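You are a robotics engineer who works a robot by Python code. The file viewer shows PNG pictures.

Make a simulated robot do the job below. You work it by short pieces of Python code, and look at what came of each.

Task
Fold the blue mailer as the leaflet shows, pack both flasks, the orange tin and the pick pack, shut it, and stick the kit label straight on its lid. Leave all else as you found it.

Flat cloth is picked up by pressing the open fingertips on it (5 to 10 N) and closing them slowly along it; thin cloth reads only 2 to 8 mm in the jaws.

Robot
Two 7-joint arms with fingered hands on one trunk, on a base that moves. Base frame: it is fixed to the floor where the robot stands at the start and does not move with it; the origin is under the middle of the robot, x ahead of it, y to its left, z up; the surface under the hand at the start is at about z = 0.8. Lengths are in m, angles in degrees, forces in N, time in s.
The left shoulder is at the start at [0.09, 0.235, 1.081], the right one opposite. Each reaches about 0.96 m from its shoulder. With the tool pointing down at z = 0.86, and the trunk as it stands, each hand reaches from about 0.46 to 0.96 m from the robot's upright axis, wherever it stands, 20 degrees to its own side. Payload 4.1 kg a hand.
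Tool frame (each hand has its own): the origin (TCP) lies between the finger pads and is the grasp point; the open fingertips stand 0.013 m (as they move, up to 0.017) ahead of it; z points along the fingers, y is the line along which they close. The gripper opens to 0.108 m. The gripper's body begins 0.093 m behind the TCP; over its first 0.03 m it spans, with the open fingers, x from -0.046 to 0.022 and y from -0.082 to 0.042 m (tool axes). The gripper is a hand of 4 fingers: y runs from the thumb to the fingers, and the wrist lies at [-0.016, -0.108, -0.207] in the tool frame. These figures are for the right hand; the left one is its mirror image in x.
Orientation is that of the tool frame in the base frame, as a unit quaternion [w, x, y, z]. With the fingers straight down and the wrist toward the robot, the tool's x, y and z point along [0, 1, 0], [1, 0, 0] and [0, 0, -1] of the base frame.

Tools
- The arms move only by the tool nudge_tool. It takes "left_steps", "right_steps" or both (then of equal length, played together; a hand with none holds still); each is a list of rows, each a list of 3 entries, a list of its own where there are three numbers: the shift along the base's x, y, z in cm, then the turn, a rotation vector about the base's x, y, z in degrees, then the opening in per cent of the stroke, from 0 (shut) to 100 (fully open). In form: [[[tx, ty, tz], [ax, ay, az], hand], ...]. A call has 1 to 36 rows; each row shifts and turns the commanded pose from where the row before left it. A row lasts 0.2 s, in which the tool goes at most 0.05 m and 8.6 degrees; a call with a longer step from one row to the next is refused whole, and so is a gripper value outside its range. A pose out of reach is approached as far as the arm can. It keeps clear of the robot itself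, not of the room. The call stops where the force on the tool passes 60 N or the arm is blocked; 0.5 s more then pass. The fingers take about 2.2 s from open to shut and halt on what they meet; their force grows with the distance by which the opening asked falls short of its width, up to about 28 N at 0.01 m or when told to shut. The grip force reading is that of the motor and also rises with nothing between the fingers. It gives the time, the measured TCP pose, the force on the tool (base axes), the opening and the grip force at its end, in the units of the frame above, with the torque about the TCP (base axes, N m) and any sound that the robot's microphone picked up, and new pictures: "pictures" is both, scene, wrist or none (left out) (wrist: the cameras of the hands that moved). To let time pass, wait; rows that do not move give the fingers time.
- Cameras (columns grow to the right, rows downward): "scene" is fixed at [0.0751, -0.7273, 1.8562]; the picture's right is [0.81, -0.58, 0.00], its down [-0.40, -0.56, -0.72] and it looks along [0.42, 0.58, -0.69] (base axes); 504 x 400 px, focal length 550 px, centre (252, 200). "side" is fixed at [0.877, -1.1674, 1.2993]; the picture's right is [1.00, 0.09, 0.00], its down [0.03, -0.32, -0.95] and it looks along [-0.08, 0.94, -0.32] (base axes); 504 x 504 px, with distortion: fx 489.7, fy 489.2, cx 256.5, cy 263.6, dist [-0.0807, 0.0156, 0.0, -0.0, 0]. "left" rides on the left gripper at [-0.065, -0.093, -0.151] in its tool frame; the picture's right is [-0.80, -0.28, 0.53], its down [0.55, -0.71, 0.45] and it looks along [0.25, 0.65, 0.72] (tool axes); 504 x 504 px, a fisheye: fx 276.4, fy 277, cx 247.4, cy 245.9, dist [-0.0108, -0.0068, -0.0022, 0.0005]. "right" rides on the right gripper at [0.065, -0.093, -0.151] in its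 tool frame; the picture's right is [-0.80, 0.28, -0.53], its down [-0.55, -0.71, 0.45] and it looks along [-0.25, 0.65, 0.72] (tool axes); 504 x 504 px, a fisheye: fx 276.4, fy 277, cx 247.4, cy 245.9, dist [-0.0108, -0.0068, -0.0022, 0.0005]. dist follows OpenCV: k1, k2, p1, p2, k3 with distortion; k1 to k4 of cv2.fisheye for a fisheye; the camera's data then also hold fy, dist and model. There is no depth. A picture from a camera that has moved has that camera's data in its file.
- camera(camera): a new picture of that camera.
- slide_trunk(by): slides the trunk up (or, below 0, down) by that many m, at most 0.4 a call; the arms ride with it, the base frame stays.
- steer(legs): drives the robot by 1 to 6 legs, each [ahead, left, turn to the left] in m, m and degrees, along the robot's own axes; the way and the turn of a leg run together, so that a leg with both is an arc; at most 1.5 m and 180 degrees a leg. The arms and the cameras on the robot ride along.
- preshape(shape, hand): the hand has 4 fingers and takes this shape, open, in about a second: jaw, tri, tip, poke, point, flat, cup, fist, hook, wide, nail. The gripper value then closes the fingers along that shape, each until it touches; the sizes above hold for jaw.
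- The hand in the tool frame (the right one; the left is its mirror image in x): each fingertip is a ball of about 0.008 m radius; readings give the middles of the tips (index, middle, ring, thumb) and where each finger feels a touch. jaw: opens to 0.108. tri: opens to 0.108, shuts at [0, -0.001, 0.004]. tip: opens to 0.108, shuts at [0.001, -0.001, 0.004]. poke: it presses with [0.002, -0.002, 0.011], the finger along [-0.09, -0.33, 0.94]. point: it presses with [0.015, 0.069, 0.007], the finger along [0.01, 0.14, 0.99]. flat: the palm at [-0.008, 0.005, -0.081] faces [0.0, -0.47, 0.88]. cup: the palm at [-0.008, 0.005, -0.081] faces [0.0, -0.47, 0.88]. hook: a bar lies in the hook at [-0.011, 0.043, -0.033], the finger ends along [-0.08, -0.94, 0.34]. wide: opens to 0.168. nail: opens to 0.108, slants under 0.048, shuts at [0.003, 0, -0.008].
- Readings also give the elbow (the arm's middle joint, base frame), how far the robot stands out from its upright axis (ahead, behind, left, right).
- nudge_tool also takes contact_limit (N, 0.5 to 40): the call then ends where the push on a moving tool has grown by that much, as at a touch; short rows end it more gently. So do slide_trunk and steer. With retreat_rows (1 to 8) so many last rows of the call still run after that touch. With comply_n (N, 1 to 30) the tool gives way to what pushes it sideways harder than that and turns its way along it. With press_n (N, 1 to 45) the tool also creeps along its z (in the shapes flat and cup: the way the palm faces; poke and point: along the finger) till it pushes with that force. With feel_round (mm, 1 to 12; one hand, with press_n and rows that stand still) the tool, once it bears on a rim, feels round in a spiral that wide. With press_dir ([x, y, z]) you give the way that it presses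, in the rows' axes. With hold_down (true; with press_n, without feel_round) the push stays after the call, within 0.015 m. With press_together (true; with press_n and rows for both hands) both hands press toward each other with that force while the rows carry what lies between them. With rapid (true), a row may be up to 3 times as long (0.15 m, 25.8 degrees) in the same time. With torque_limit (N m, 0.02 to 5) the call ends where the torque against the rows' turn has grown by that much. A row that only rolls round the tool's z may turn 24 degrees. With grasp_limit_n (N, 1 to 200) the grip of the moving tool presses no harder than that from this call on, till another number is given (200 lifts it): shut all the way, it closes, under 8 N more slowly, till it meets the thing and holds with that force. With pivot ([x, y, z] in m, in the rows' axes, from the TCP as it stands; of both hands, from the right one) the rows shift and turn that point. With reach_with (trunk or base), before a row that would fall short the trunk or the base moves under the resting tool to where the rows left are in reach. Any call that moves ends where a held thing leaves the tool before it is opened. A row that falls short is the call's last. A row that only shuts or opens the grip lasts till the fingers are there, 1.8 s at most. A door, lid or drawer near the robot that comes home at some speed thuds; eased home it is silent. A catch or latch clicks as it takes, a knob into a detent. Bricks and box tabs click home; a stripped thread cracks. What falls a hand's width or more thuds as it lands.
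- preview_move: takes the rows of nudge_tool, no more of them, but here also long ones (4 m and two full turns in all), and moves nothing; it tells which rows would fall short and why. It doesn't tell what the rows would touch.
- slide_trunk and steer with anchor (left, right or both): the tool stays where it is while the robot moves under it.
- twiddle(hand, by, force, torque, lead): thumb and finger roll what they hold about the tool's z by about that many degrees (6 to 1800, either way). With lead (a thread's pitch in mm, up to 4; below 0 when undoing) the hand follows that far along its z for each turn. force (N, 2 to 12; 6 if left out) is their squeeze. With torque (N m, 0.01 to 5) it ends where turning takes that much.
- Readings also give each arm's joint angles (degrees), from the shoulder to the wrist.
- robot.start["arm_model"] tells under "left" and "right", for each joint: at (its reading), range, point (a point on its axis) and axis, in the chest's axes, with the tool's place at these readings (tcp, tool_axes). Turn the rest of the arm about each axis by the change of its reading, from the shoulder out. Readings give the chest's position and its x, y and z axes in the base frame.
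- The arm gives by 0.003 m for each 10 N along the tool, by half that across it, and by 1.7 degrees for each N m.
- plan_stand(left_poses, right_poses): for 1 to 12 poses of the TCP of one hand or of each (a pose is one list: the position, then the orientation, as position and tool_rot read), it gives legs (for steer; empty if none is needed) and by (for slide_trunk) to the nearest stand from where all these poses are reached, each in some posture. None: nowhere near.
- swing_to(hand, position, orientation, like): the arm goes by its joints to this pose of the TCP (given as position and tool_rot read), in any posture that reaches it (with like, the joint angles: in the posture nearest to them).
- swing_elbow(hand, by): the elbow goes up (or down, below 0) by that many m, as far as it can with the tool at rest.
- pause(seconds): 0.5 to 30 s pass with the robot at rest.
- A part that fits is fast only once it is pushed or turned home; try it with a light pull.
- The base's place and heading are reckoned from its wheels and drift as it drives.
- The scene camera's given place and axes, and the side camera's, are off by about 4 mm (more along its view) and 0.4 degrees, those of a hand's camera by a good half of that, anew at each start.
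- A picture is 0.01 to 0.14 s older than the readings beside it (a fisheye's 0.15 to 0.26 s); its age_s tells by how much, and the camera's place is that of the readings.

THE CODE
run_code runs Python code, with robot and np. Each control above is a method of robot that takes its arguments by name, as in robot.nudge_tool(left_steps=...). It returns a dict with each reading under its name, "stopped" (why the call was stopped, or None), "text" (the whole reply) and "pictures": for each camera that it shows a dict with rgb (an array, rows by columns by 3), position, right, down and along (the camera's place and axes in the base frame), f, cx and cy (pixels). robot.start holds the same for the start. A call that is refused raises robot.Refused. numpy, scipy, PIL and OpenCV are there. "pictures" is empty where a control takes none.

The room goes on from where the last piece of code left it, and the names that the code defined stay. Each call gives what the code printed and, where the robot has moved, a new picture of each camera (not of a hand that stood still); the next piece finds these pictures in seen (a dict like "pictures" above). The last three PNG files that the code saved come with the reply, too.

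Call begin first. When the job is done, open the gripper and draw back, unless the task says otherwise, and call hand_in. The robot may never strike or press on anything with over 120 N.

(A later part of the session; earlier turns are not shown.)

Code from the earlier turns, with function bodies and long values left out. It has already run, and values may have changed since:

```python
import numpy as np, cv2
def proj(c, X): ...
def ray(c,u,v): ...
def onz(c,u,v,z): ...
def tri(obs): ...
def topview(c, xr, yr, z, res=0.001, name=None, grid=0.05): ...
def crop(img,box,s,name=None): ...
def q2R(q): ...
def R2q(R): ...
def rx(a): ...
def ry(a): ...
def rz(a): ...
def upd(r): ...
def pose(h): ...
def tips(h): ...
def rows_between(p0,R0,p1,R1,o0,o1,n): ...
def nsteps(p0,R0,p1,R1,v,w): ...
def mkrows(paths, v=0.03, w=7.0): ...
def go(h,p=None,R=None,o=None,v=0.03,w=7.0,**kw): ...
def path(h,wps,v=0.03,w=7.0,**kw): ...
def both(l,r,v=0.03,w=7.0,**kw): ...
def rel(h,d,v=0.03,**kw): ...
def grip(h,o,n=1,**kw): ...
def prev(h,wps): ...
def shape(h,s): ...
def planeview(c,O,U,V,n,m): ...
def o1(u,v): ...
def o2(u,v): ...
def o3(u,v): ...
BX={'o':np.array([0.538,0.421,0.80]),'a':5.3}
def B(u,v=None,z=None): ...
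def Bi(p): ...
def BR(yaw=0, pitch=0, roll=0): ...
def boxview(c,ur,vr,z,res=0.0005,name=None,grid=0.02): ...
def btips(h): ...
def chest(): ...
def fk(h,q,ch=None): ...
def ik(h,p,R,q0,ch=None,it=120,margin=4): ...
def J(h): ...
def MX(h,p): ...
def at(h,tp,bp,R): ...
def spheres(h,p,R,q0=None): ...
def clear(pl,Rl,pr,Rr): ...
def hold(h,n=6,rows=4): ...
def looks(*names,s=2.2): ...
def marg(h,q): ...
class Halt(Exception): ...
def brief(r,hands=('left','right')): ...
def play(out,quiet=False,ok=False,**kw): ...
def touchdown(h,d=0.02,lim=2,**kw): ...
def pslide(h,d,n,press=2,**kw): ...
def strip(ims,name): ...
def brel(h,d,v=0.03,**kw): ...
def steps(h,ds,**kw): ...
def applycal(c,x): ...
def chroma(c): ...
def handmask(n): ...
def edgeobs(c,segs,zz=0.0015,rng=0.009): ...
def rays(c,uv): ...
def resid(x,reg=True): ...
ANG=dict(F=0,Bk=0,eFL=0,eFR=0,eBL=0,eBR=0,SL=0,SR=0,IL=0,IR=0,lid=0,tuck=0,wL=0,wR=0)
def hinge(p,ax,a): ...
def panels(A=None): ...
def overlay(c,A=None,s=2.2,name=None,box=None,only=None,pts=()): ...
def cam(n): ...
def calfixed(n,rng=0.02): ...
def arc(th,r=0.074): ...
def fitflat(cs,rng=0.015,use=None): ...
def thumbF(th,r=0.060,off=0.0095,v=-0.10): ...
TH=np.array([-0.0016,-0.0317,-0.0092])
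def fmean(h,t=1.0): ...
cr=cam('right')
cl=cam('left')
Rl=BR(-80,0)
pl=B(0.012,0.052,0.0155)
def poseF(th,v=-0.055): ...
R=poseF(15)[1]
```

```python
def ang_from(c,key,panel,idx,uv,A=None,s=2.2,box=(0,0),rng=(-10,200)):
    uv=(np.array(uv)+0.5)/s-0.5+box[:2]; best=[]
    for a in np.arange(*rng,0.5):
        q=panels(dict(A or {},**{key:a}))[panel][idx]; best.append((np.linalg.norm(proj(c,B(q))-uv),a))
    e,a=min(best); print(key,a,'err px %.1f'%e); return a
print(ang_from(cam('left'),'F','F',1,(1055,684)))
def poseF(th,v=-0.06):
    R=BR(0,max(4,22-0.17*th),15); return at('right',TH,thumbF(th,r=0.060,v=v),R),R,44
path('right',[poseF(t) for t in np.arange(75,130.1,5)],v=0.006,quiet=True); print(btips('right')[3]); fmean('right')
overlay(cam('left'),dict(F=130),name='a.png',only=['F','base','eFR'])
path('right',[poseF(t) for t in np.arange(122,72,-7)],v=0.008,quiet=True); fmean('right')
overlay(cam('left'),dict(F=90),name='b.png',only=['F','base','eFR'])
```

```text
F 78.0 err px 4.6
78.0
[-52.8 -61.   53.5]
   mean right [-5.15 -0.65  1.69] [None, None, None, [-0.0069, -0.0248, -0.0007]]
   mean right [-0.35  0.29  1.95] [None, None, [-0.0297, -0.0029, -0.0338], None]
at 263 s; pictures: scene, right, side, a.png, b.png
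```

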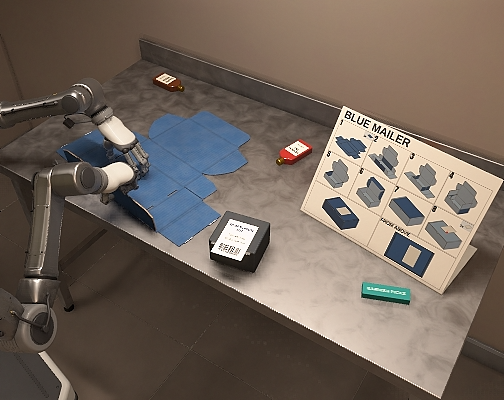

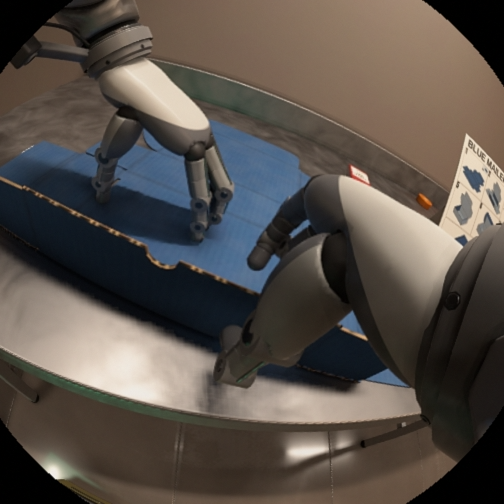

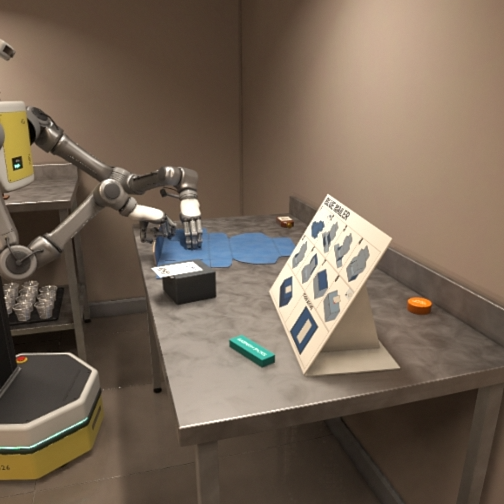

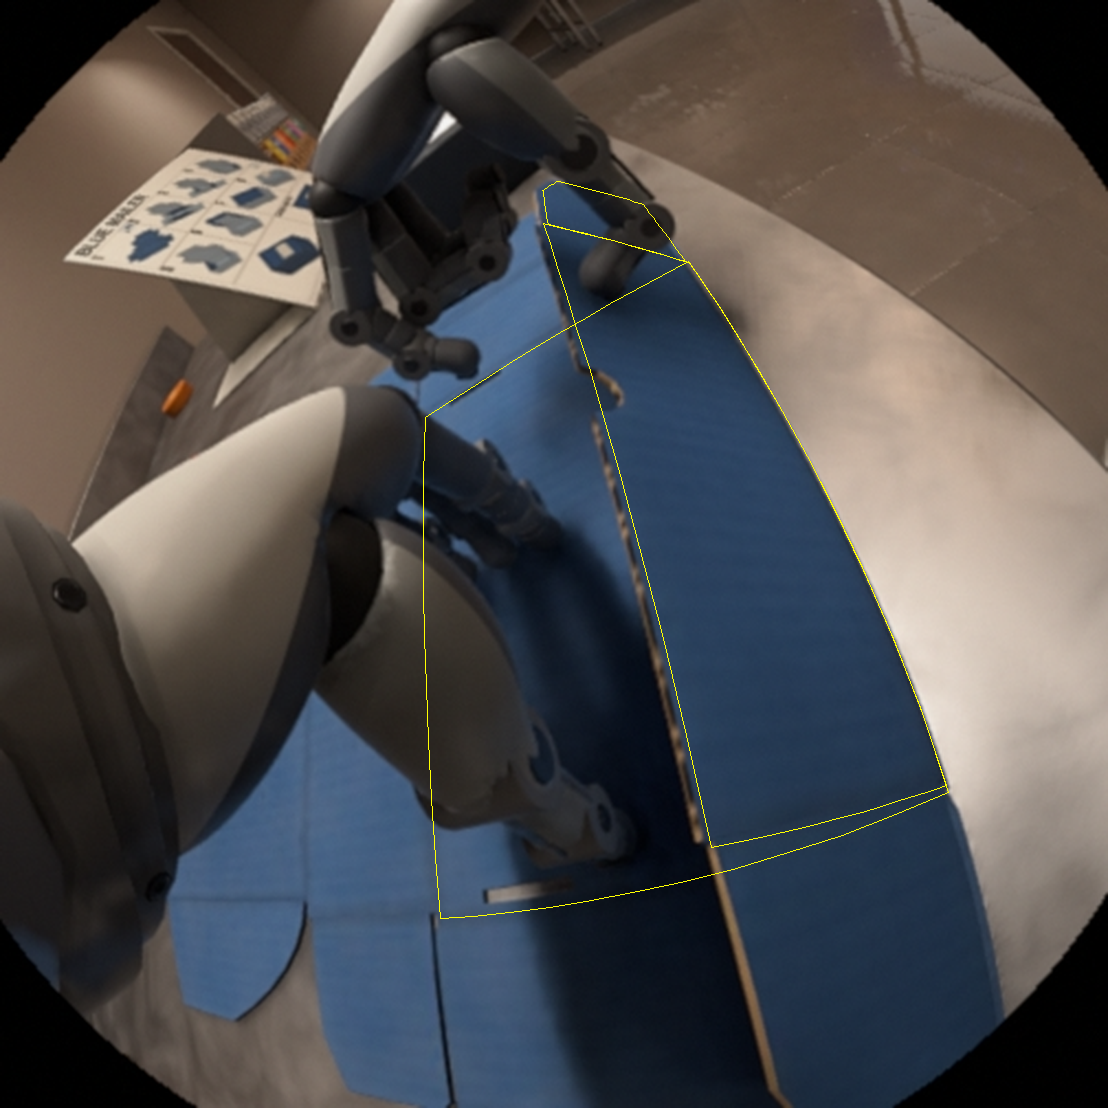

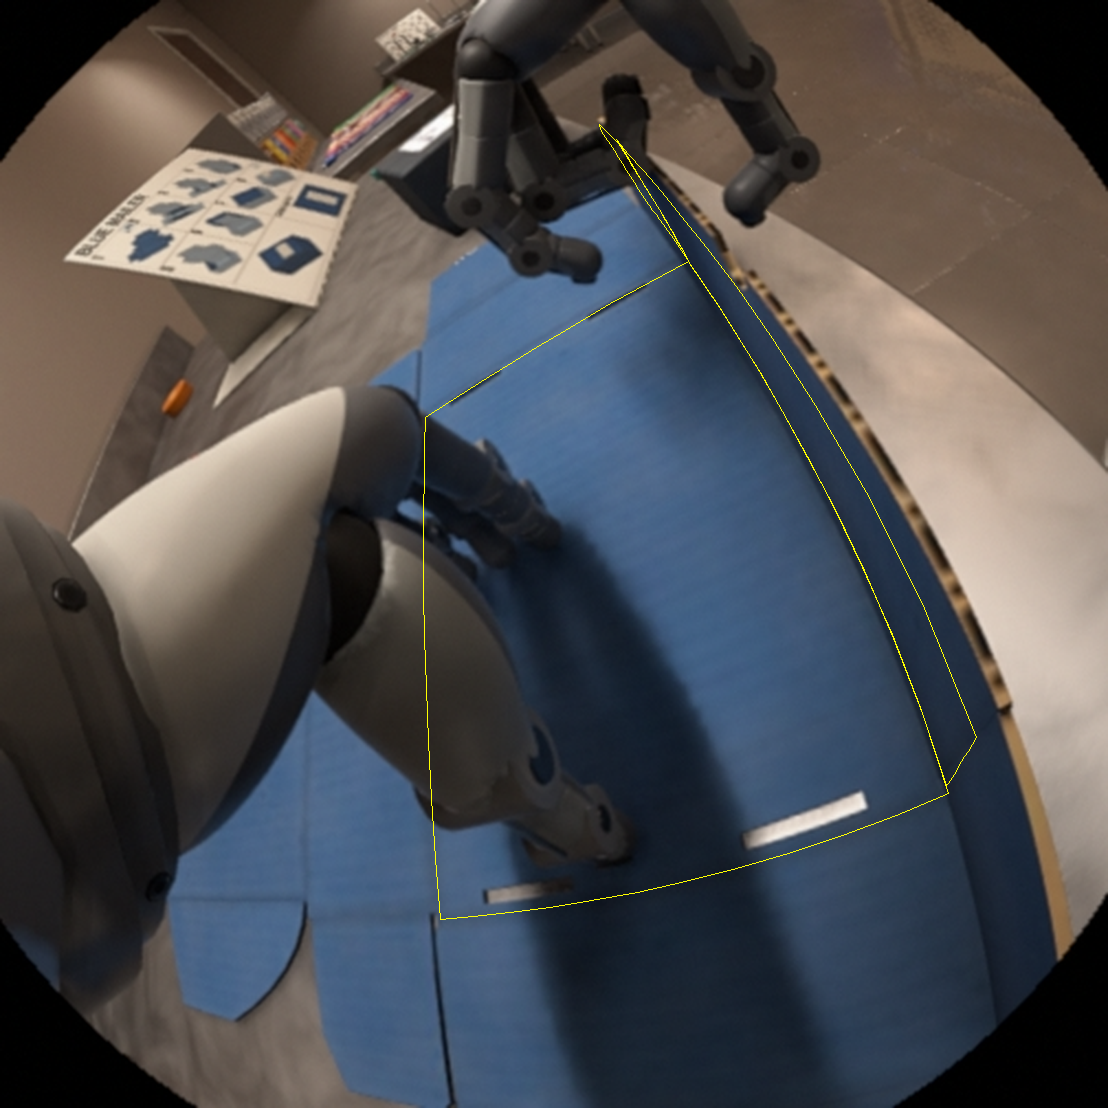

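```python
brel('right',[0.006,0,0.05],v=0.01,quiet=True)
robot.pause(seconds=2)
cl=cam('left'); overlay(cl,dict(F=90),name='b.png',only=['F','base','eFR','eFL'])
```

```text
at 267 s; pictures: scene, right, side, b.png
```

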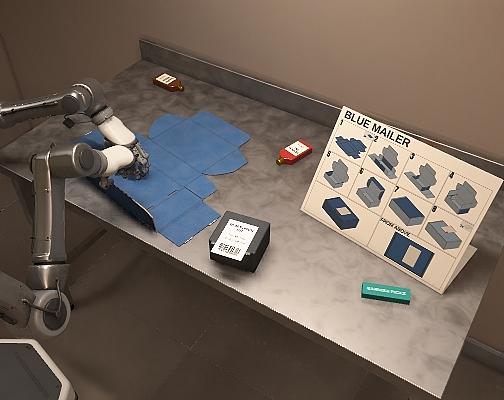

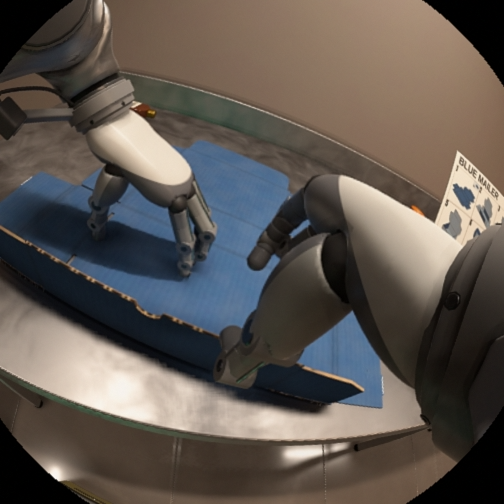

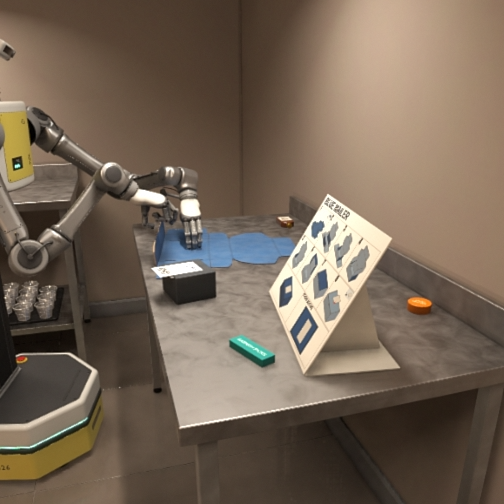

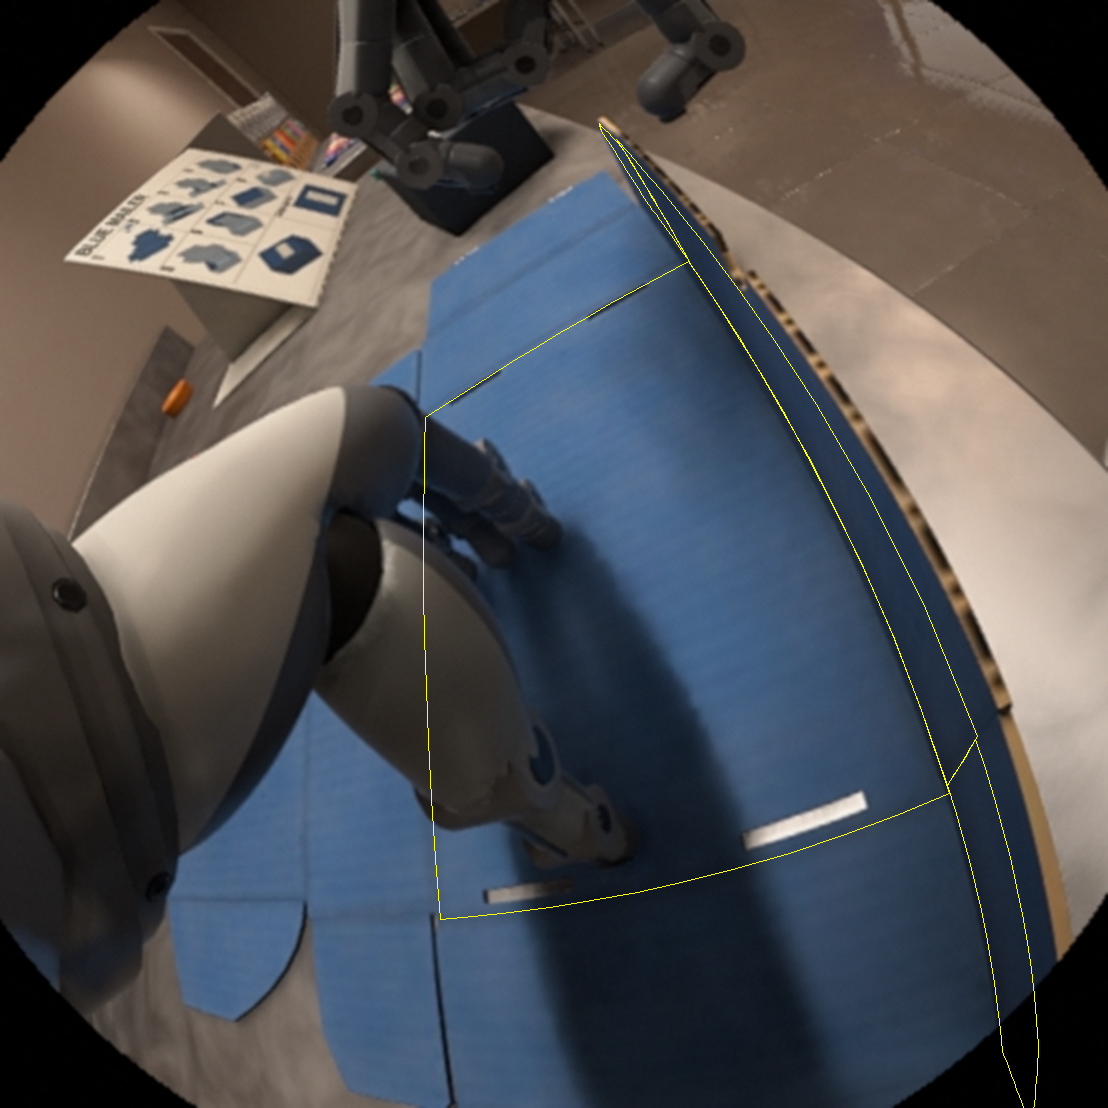

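```python
p,R,o=poseF(80); go('right',p+[0,0,0.008],R,v=0.01,quiet=True)
path('right',[poseF(t) for t in (90,100,110,118,125,130,134,137)],v=0.006,quiet=True); print(btips('right')[3]); fmean('right',2)
path('right',[poseF(t) for t in (128,118,108,98,88)],v=0.008,quiet=True)
brel('right',[-0.004,0,0.05],v=0.01,quiet=True)
robot.pause(seconds=1)
cl=cam('left'); overlay(cl,dict(F=90),name='b.png',only=['F','base','eFR','eFL'])
```

```text
[-47.5 -62.2  49.3]
   mean right [-6.7  -0.22  2.47] [None, None, None, [-0.0066, -0.0265, -0.0011]]
at 278 s; pictures: scene, right, side, b.png
```

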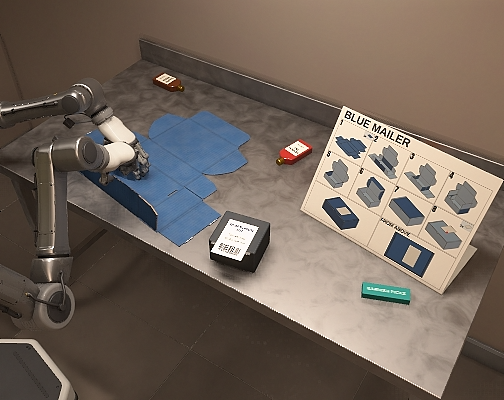

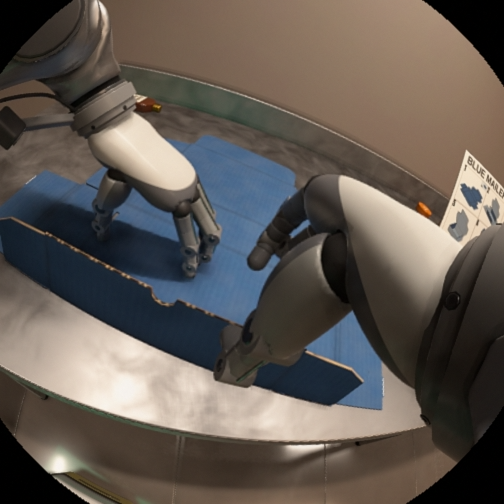

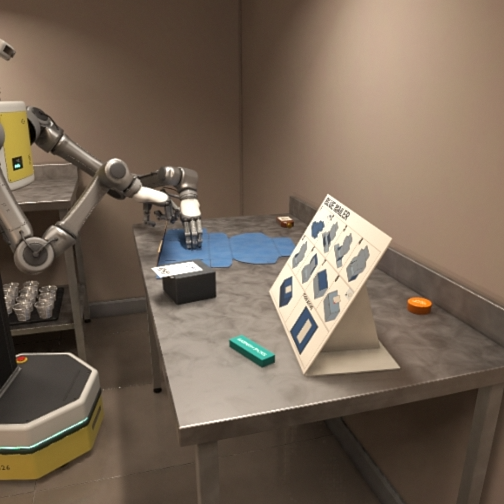

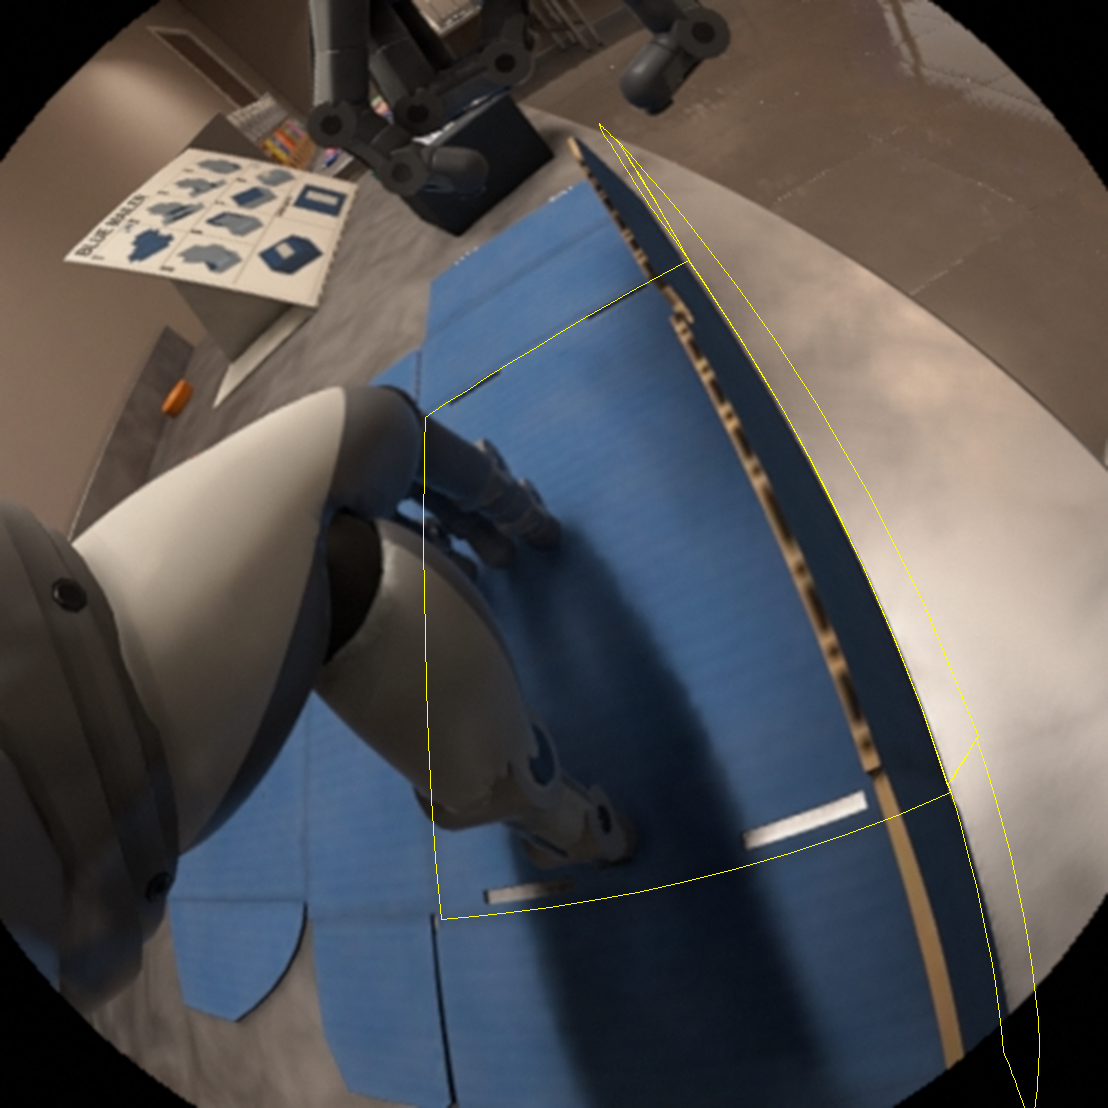

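```python
ang_from(cl,'F','F',1,(874,771))
IX=np.array([0.001,0.0292,-0.0078])
R=BR(0,0,5)
path('right',[(at('right',IX,[-0.045,-0.07,0.11],R),R,44),(at('right',IX,[-0.045,-0.07,0.064],R),R,44)],v=0.01,quiet=True)
path('right',[(at('right',IX,[-0.073,-0.07,0.066],R),R,44)],v=0.003,quiet=True); print(btips('right')[0]); fmean('right')
overlay(cam('left'),dict(F=90),name='a.png',only=['F','base','eFR','eFL'])
brel('right',[0.015,0,0],v=0.005,quiet=True); robot.pause(seconds=1)
cl=cam('left'); overlay(cl,dict(F=90),name='b.png',only=['F','base','eFR','eFL'])
```

```text
F 102.5 err px 5.4
[-70.9 -71.4  66.2]
   mean right [ 0.39  0.06 -0.39] [[0.0002, 0.0239, -0.008], None, None, None]
at 285 s; pictures: scene, right, side, a.png, b.png
```

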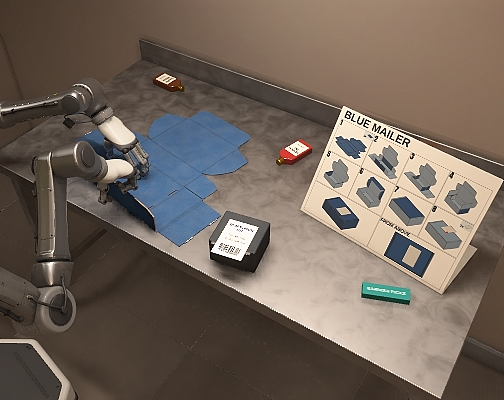

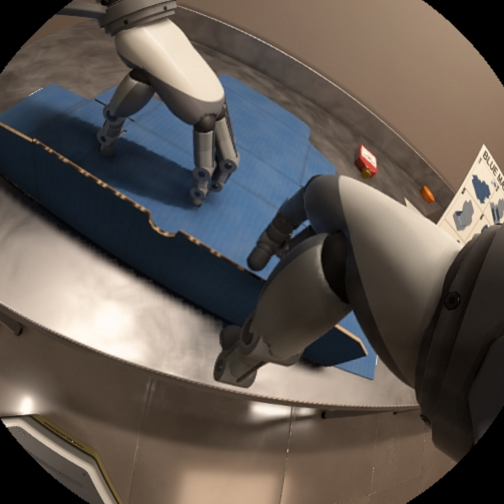

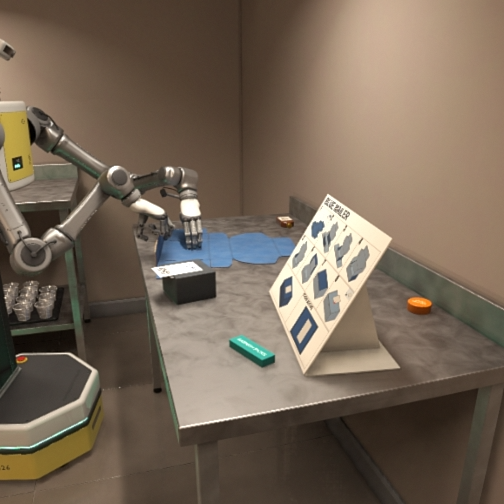

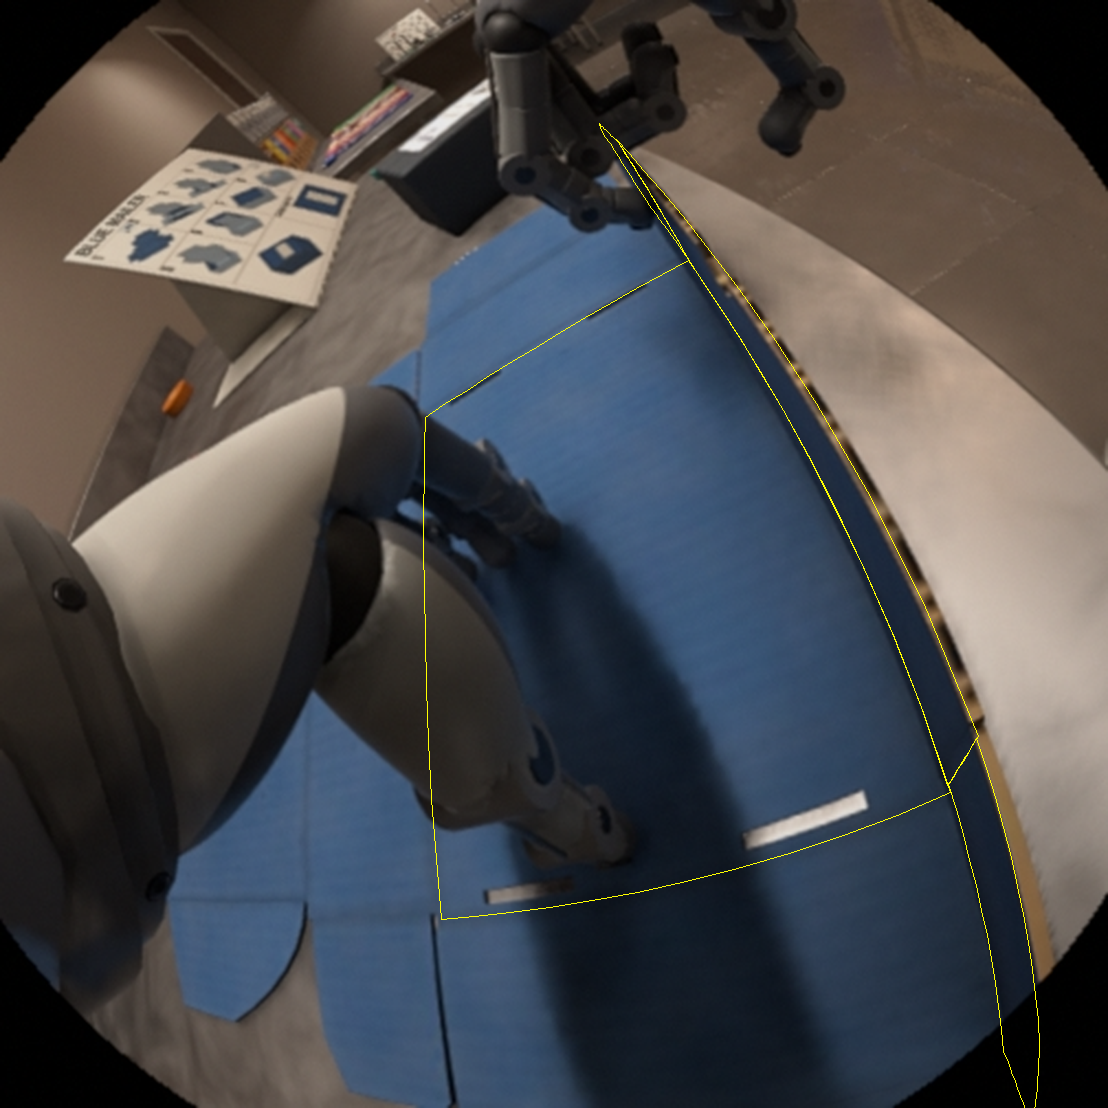

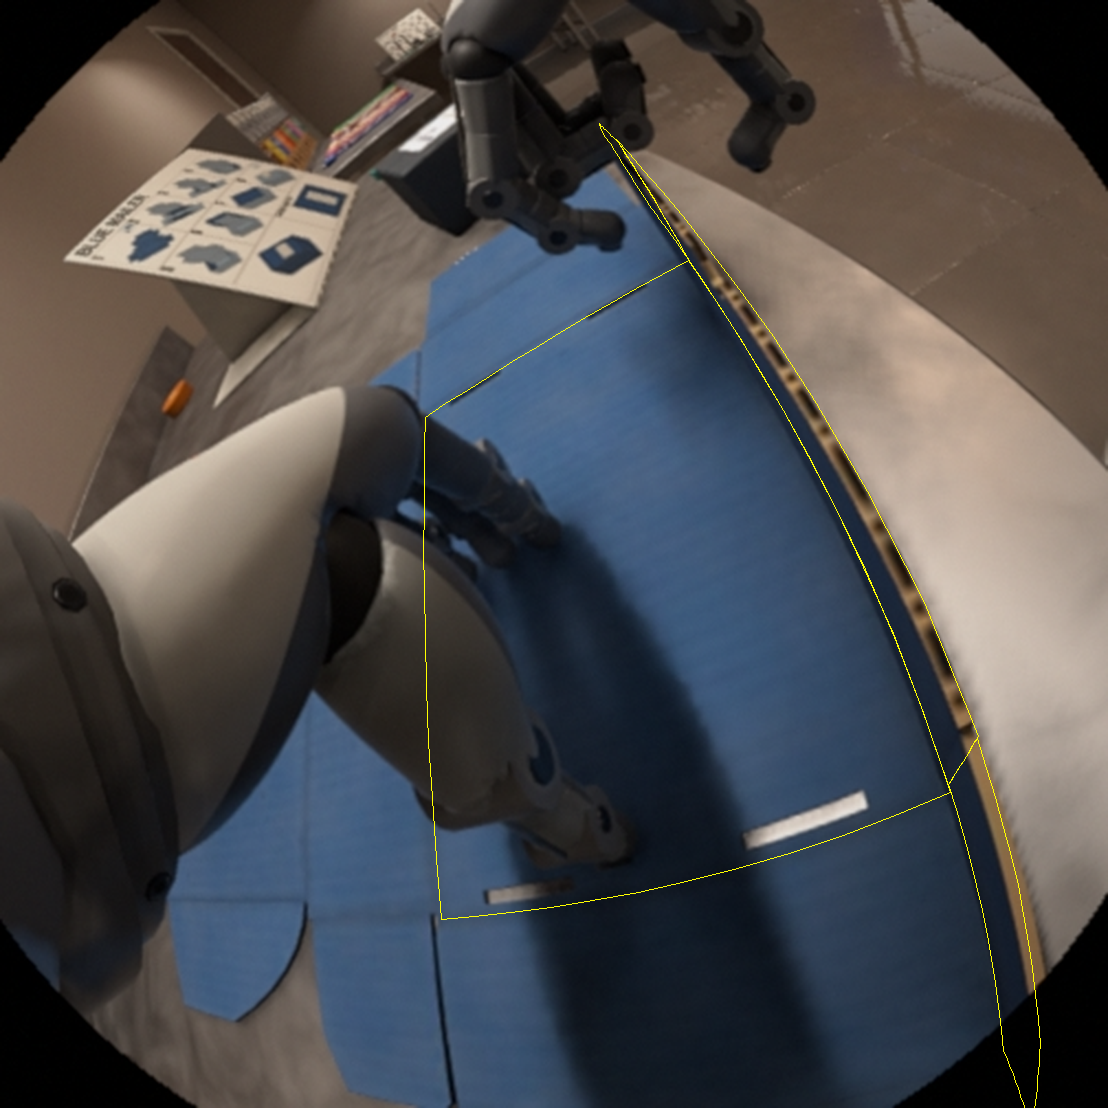

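```python
ANG['F']=91
rel('right',[0,0,0.07],quiet=True); rel('left',[0,0,0.02],v=0.01,quiet=True)
both([(B(0.01,0.08,0.13),None,None),(B(0.02,0.24,0.17),BR(-40),None)],[(B(-0.05,-0.12,0.15),None,None),(B(0.0,-0.22,0.17),BR(40),None)],quiet=True)
def SIDE(h,beta=0,yaw=0,tw=0):
    # hand on its side, index on top, pointing inward, tip lower by beta
    s=1 if h=='left' else -1
    R=np.array([[0,0,-s],[1,0,0],[0,-s,0]],float).T
    return rz(BX['a']+yaw)@rx(s*beta)@ry(tw)@R
PK=np.array([0.002,0.0056,0.0045])
def lidpt(th,r=0.165,off=0.0105,v=0.152):
    t=np.radians(th); return np.array([0.0813+r*np.cos(t)+off*np.sin(t),v,0.001+r*np.sin(t)-off*np.cos(t)])
def tiltpose(a,v=-0.03):
    piv=np.array([0.387,0,0]); q=np.array([-0.0813,v,0.06]); return B(piv+ry(a)@(q-piv)),BR(0,-a)
def search(T,dxs,dys,dzs,dh=(0,)):
    cp,cR=chest(); res=[]
    for dx in dxs:
     for dy in dys:
      for dz in dzs:
       for a in dh:
        ch=(cp+cR@np.array([dx,dy,dz]),rz(a)@cR); ms=[]
        for h,p,R in T:
            q,e=ik(h,p,R,QN[h],ch,it=60); m=marg(h,q); ms.append(round(m if e<0.002 else -e*1000))
        res.append((min(ms),dx,dy,dz,a,ms))
    res.sort(key=lambda t:-t[0])
    for r_ in res[:8]: print(r_)
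QN={'left':np.array([50,40,-45,105,50,-60,20.]),'right':np.array([50,40,-45,105,50,-60,20.])}
T=[('left',at('left',PK,[0.245,0.152,0.026],SIDE('left',25)),SIDE('left',25)),('left',at('left',PK,lidpt(70),SIDE('left',10)),SIDE('left',10)),('left',at('left',PK,lidpt(130),SIDE('left',10)),SIDE('left',10)),
   ('right',*tiltpose(0)),('right',*tiltpose(25)),('right',B(-0.075,-0.02,0.015),BR()),('right',B(0.02,-0.02,0.015),BR(70))]
search(T,(0.04,0.08,0.12),(0,0.08,0.16),(-0.08,0,0.06))
```

```text
t=287.5 | l box=[11.7, 52.2, 22.8] F=[-0.7, 0.5, -1.0] op=0.0976 g=0.0
    stopped in row 2 (left hand): the held thing left the tool; the commanded pose is now the measured one
Traceback (most recent call last):
  File "code43", line 3, in <module>
    rel('right',[0,0,0.07],quiet=True); rel('left',[0,0,0.02],v=0.01,quiet=True)
                                        ~~~^^^^^^^^^^^^^^^^^^^^^^^^^^^^^^^^^^^^^
Halt: halt
at 288 s; pictures: scene, right, left, side
```

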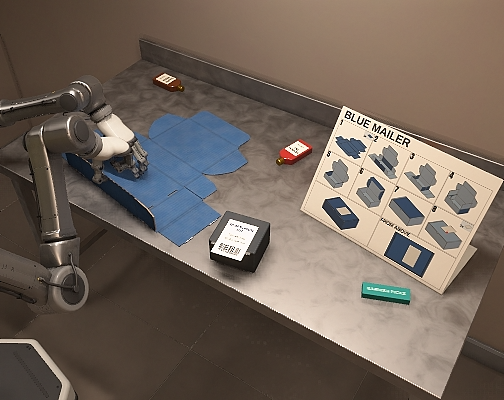

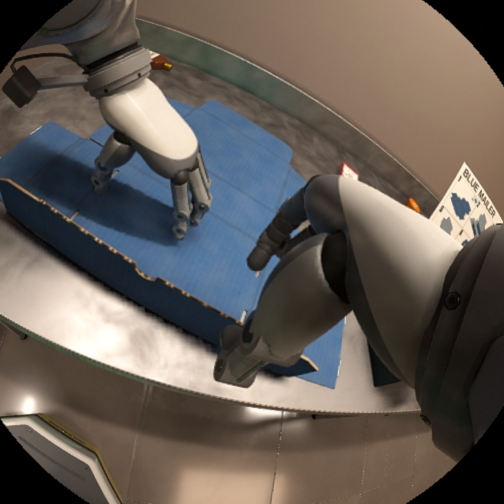

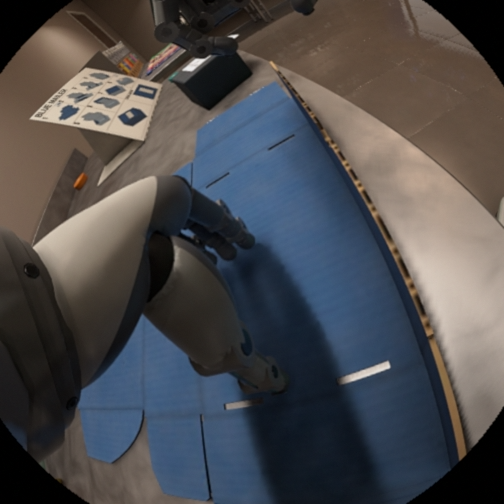

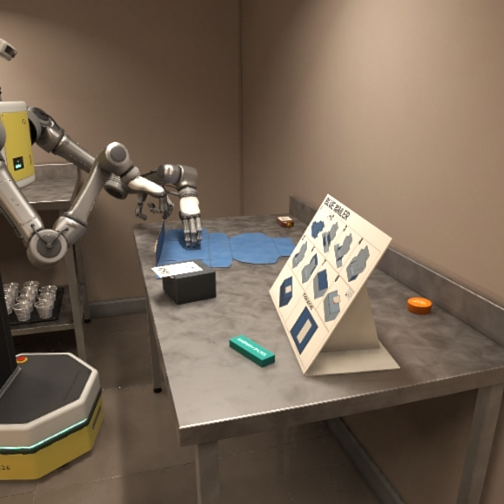

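```python
def unhold(h,d=0.015):
    z=pose(h)[0][2]+d; r=rel(h,[0,0,d],v=0.008,quiet=True,ok=True)
    if r['stopped']: rel(h,[0,0,max(0.002,z-pose(h)[0][2])],v=0.008,quiet=True)
unhold('left')
both([(B(0.01,0.08,0.13),None,None),(B(0.02,0.24,0.17),BR(-40),None)],[(B(-0.05,-0.12,0.15),None,None),(B(0.0,-0.22,0.17),BR(40),None)],quiet=True)
def SIDE(h,beta=0,yaw=0,tw=0):
    s=1 if h=='left' else -1
    R=np.array([[0,0,-s],[1,0,0],[0,-s,0]],float).T
    return rz(BX['a']+yaw)@rx(s*beta)@ry(tw)@R
print(np.linalg.det(SIDE('left')),np.round(rz(-BX['a'])@SIDE('left',25),2))
PK=np.array([0.002,0.0056,0.0045])
def lidpt(th,r=0.165,off=0.0105,v=0.152):
    t=np.radians(th); return np.array([0.0813+r*np.cos(t)+off*np.sin(t),v,0.001+r*np.sin(t)-off*np.cos(t)])
def tiltpose(a,v=-0.03):
    piv=np.array([0.387,0,0]); q=np.array([-0.0813,v,0.06]); return B(piv+ry(a)@(q-piv)),BR(0,-a)
def search(T,dxs,dys,dzs,dh=(0,)):
    cp,cR=chest(); res=[]
    for dx in dxs:
     for dy in dys:
      for dz in dzs:
       for a in dh:
        ch=(cp+cR@np.array([dx,dy,dz]),rz(a)@cR); ms=[]
        for h,p,R in T:
            q,e=ik(h,p,R,QN[h],ch,it=60); m=marg(h,q); ms.append(round(m if e<0.002 else -e*1000))
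        res.append((min(ms),dx,dy,dz,a,ms))
    res.sort(key=lambda t:-t[0])
    for r_ in res[:8]: print(r_)
QN={'left':np.array([50,40,-45,105,50,-60,20.]),'right':np.array([50,40,-45,105,50,-60,20.])}
T=[('left',at('left',PK,[0.245,0.152,0.026],SIDE('left',25)),SIDE('left',25)),('left',at('left',PK,lidpt(70),SIDE('left',10)),SIDE('left',10)),('left',at('left',PK,lidpt(130),SIDE('left',10)),SIDE('left',10)),
   ('right',*tiltpose(0)),('right',*tiltpose(25)),('right',B(-0.075,-0.02,0.015),BR()),('right',B(0.02,-0.02,0.015),BR(70))]
search(T,(0.04,0.08,0.12),(0,0.08,0.16),(-0.08,0,0.06))
```

```text
0.9999999999999999 [[ 0.    1.    0.  ]
 [ 0.42  0.   -0.91]
 [-0.91  0.   -0.42]]
(10, 0.08, 0.16, 0.06, 0, [31, 37, 30, 13, 10, 20, 44])
(8, 0.12, 0.16, 0.06, 0, [35, 37, 25, 8, 8, 15, 36])
(7, 0.04, 0.16, 0, 0, [31, 37, 29, 12, 7, 18, 47])
(6, 0.08, 0.16, 0, 0, [35, 37, 23, 6, 6, 12, 38])
(5, 0.08, 0.08, 0.06, 0, [38, 46, 27, 15, 5, 23, 43])
(4, 0.04, 0, -0.08, 0, [49, 49, 19, 5, 4, 11, 41])
(4, 0.04, 0, 0, 0, [30, 54, 26, 15, 4, 21, 47])
(4, 0.04, 0.08, -0.08, 0, [43, 48, 19, 8, 4, 13, 40])
at 292 s; pictures: scene, right, left, side
```

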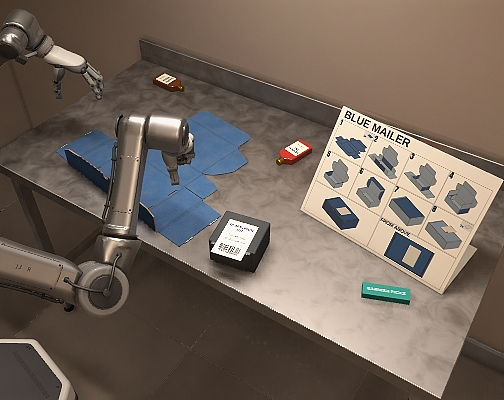

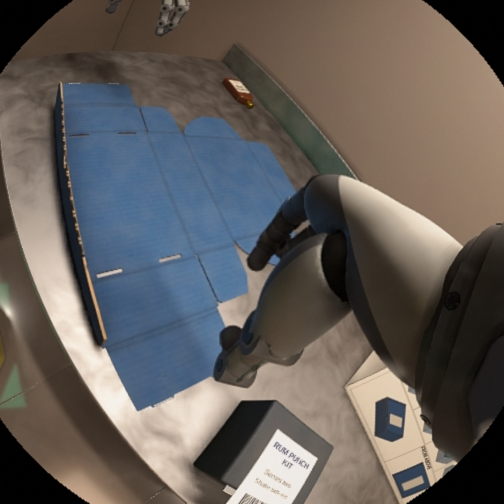

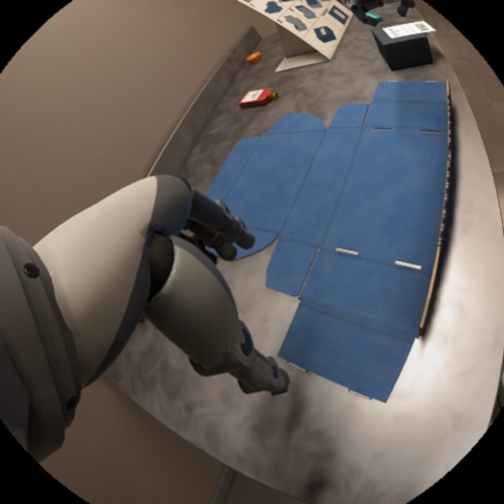

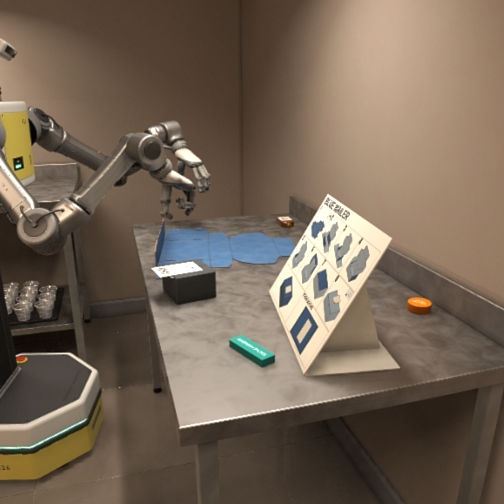

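```python
r=upd(robot.steer(legs=[[0.045,0.08,2.0]])); print(r['robot x, y, heading'],r['stopped'])
r=upd(robot.slide_trunk(by=0.03))
both([(B(0.04,0.24,0.17),BR(-35),None)],[(B(0.04,-0.2,0.17),BR(35),None)],quiet=True)
robot.pause(seconds=0.5)
cr=cam('right'); cl=cam('left')
fitflat([cr,cl],0.012,use=range(4,12))
strip([overlay(cl,s=1.8),overlay(cr,s=1.8)],'a.png')
shape('left','poke'); shape('right','jaw')
R=SIDE('left',25)
prev('left',[(at('left',PK,[0.22,0.23,0.15],R),R,None),(at('left',PK,[0.245,0.22,0.03],R),R,None),(at('left',PK,[0.245,0.152,0.026],R),R,None)])
def tiltpose(a,v=-0.035):
    piv=np.array([0.387,0,0]); q=np.array([-0.0813,v,0.058]); return B(piv+ry(a)@(q-piv)),BR(0,8-0.7*a)
prev('right',[(tiltpose(0)[0]+[0,0,0.06],tiltpose(0)[1],None)]+[(*tiltpose(a),None) for a in (0,12,25)]);
```

```text
[-0.1263, 0.4381, 10.9] None
fit 105 med 0.0011 {'o': array([0.4938092 , 0.41797872, 0.8       ]), 'a': np.float64(11.713931950488327)}
left hand would fall short: row 4, 5 (row 4: the arm is stretched; short by 0.011 m and 0.0 degrees; the last pose is in reach with the trunk moved by -0.05 m; with reach_with the robot looks for a place from which the rows are in reach)
left fingertips at the last pose, as now bent (base frame): [[0.698, 0.616, 0.826], [0.682, 0.669, 0.838], [0.675, 0.683, 0.825], [0.686, 0.657, 0.849]]
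every row is in reach
right fingertips at the last pose, as now bent (base frame): [[0.545, 0.402, 1.035], [0.545, 0.383, 1.034], [0.549, 0.366, 1.039], [0.432, 0.362, 1.057]]
at 300 s; pictures: scene, right, left, side, a.png
```

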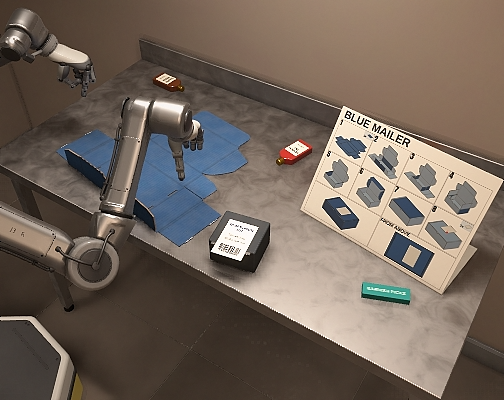

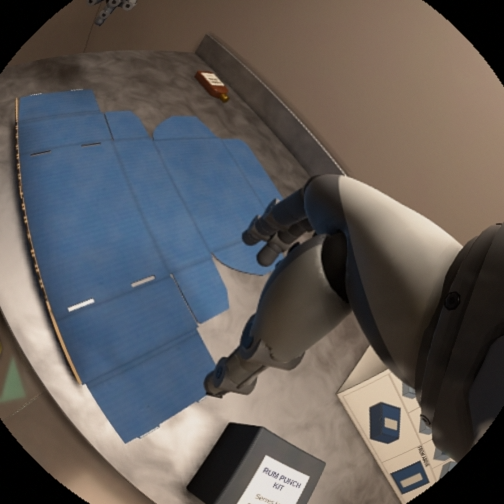

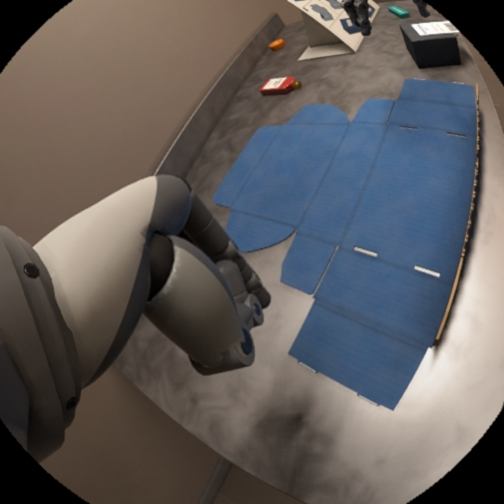

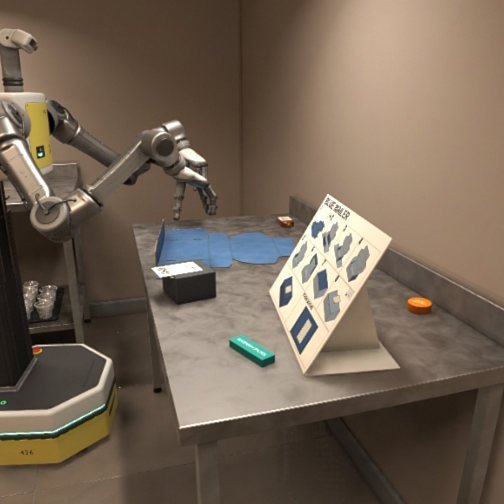

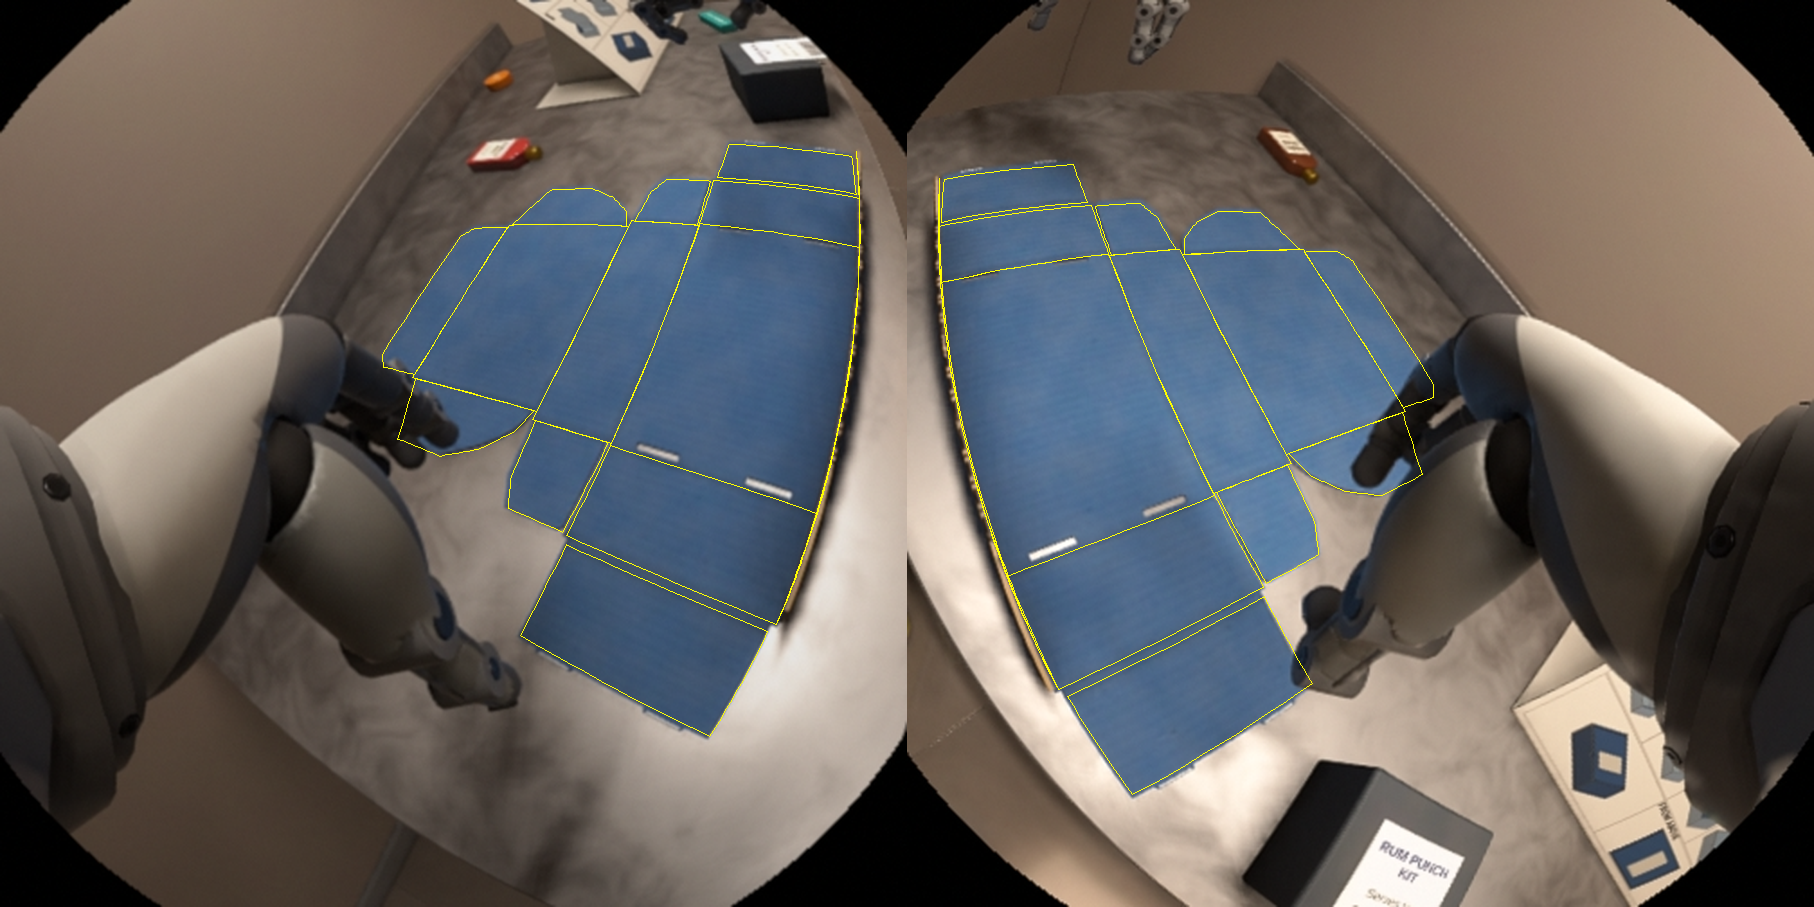

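```python
r=upd(robot.slide_trunk(by=-0.05))
RS=SIDE('left',25,6)
prev('left',[(at('left',PK,[0.22,0.23,0.15],RS),RS,None),(at('left',PK,[0.245,0.22,0.03],RS),RS,None),(at('left',PK,[0.245,0.152,0.026],RS),RS,None)])
path('left',[(at('left',PK,[0.18,0.22,0.17],RS),RS,None),(at('left',PK,[0.243,0.225,0.08],RS),RS,None)])
print(np.round(Bi(fk('left',J('left'))[2]),3))
go('left',at('left',PK,[0.243,0.215,0.032],RS),RS,v=0.005,contact_limit=2)
print(np.round(Bi(fk('left',J('left'))[2]),3))
p,R=tiltpose(0)
path('right',[(p+[0,0,0.07],R,50),(p,R,50)],v=0.02)
r=grip('right',0,2,grasp_limit_n=12); print(r['right_fingertips'])
L=looks('left','right')
```

```text
every row is in reach
left fingertips at the last pose, as now bent (base frame): [[0.697, 0.616, 0.826], [0.676, 0.667, 0.839], [0.667, 0.68, 0.826], [0.681, 0.655, 0.849]]
t=304.7 | l box=[235.9, 230.0, 77.4] F=[-1.0, 0.6, -0.4] op=0.0000 g=0.0
[[-0.534  0.307  0.392]
 [-0.518  0.379  0.398]
 [-0.441  0.394  0.314]
 [-0.238  0.421  0.138]
 [-0.128  0.408  0.137]
 [ 0.105  0.411  0.153]
 [ 0.142  0.375  0.134]]
t=307.7 | l box=[236.5, 220.0, 35.0] F=[-0.4, 0.3, -0.5] op=0.0000 g=0.1
[[-0.533  0.308  0.394]
 [-0.517  0.379  0.4  ]
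 [-0.439  0.393  0.316]
 [-0.235  0.415  0.141]
 [-0.127  0.403  0.128]
 [ 0.107  0.401  0.114]
 [ 0.144  0.365  0.095]]
t=311.0 | r box=[-80.3, -35.6, 59.5] F=[-0.2, 0.2, 0.2] op=0.0545 g=0.0
t=313.7 | r box=[-81.8, -35.2, 60.8] F=[0.3, -0.5, 0.4] op=0.0000 g=11.6
    left_mean force: [0.01, -0.07, -0.06]
    right_mean force: [0.04, -0.06, 0.17]
    right_touch: [[0.0083, -0.0026, 0.0038], [-0.0085, -0.0021, 0.0032], [-0.0276, -0.0017, -0.0001], [0.0009, -0.0051, 0.0037]]
[[0.0081, 0.0027, 0.004], [-0.0084, 0.0032, 0.004], [-0.0277, 0.0039, 0.0001], [0.001, -0.011, 0.0036]]
at 314 s; pictures: scene, right, left, side, a.png, b.png
```

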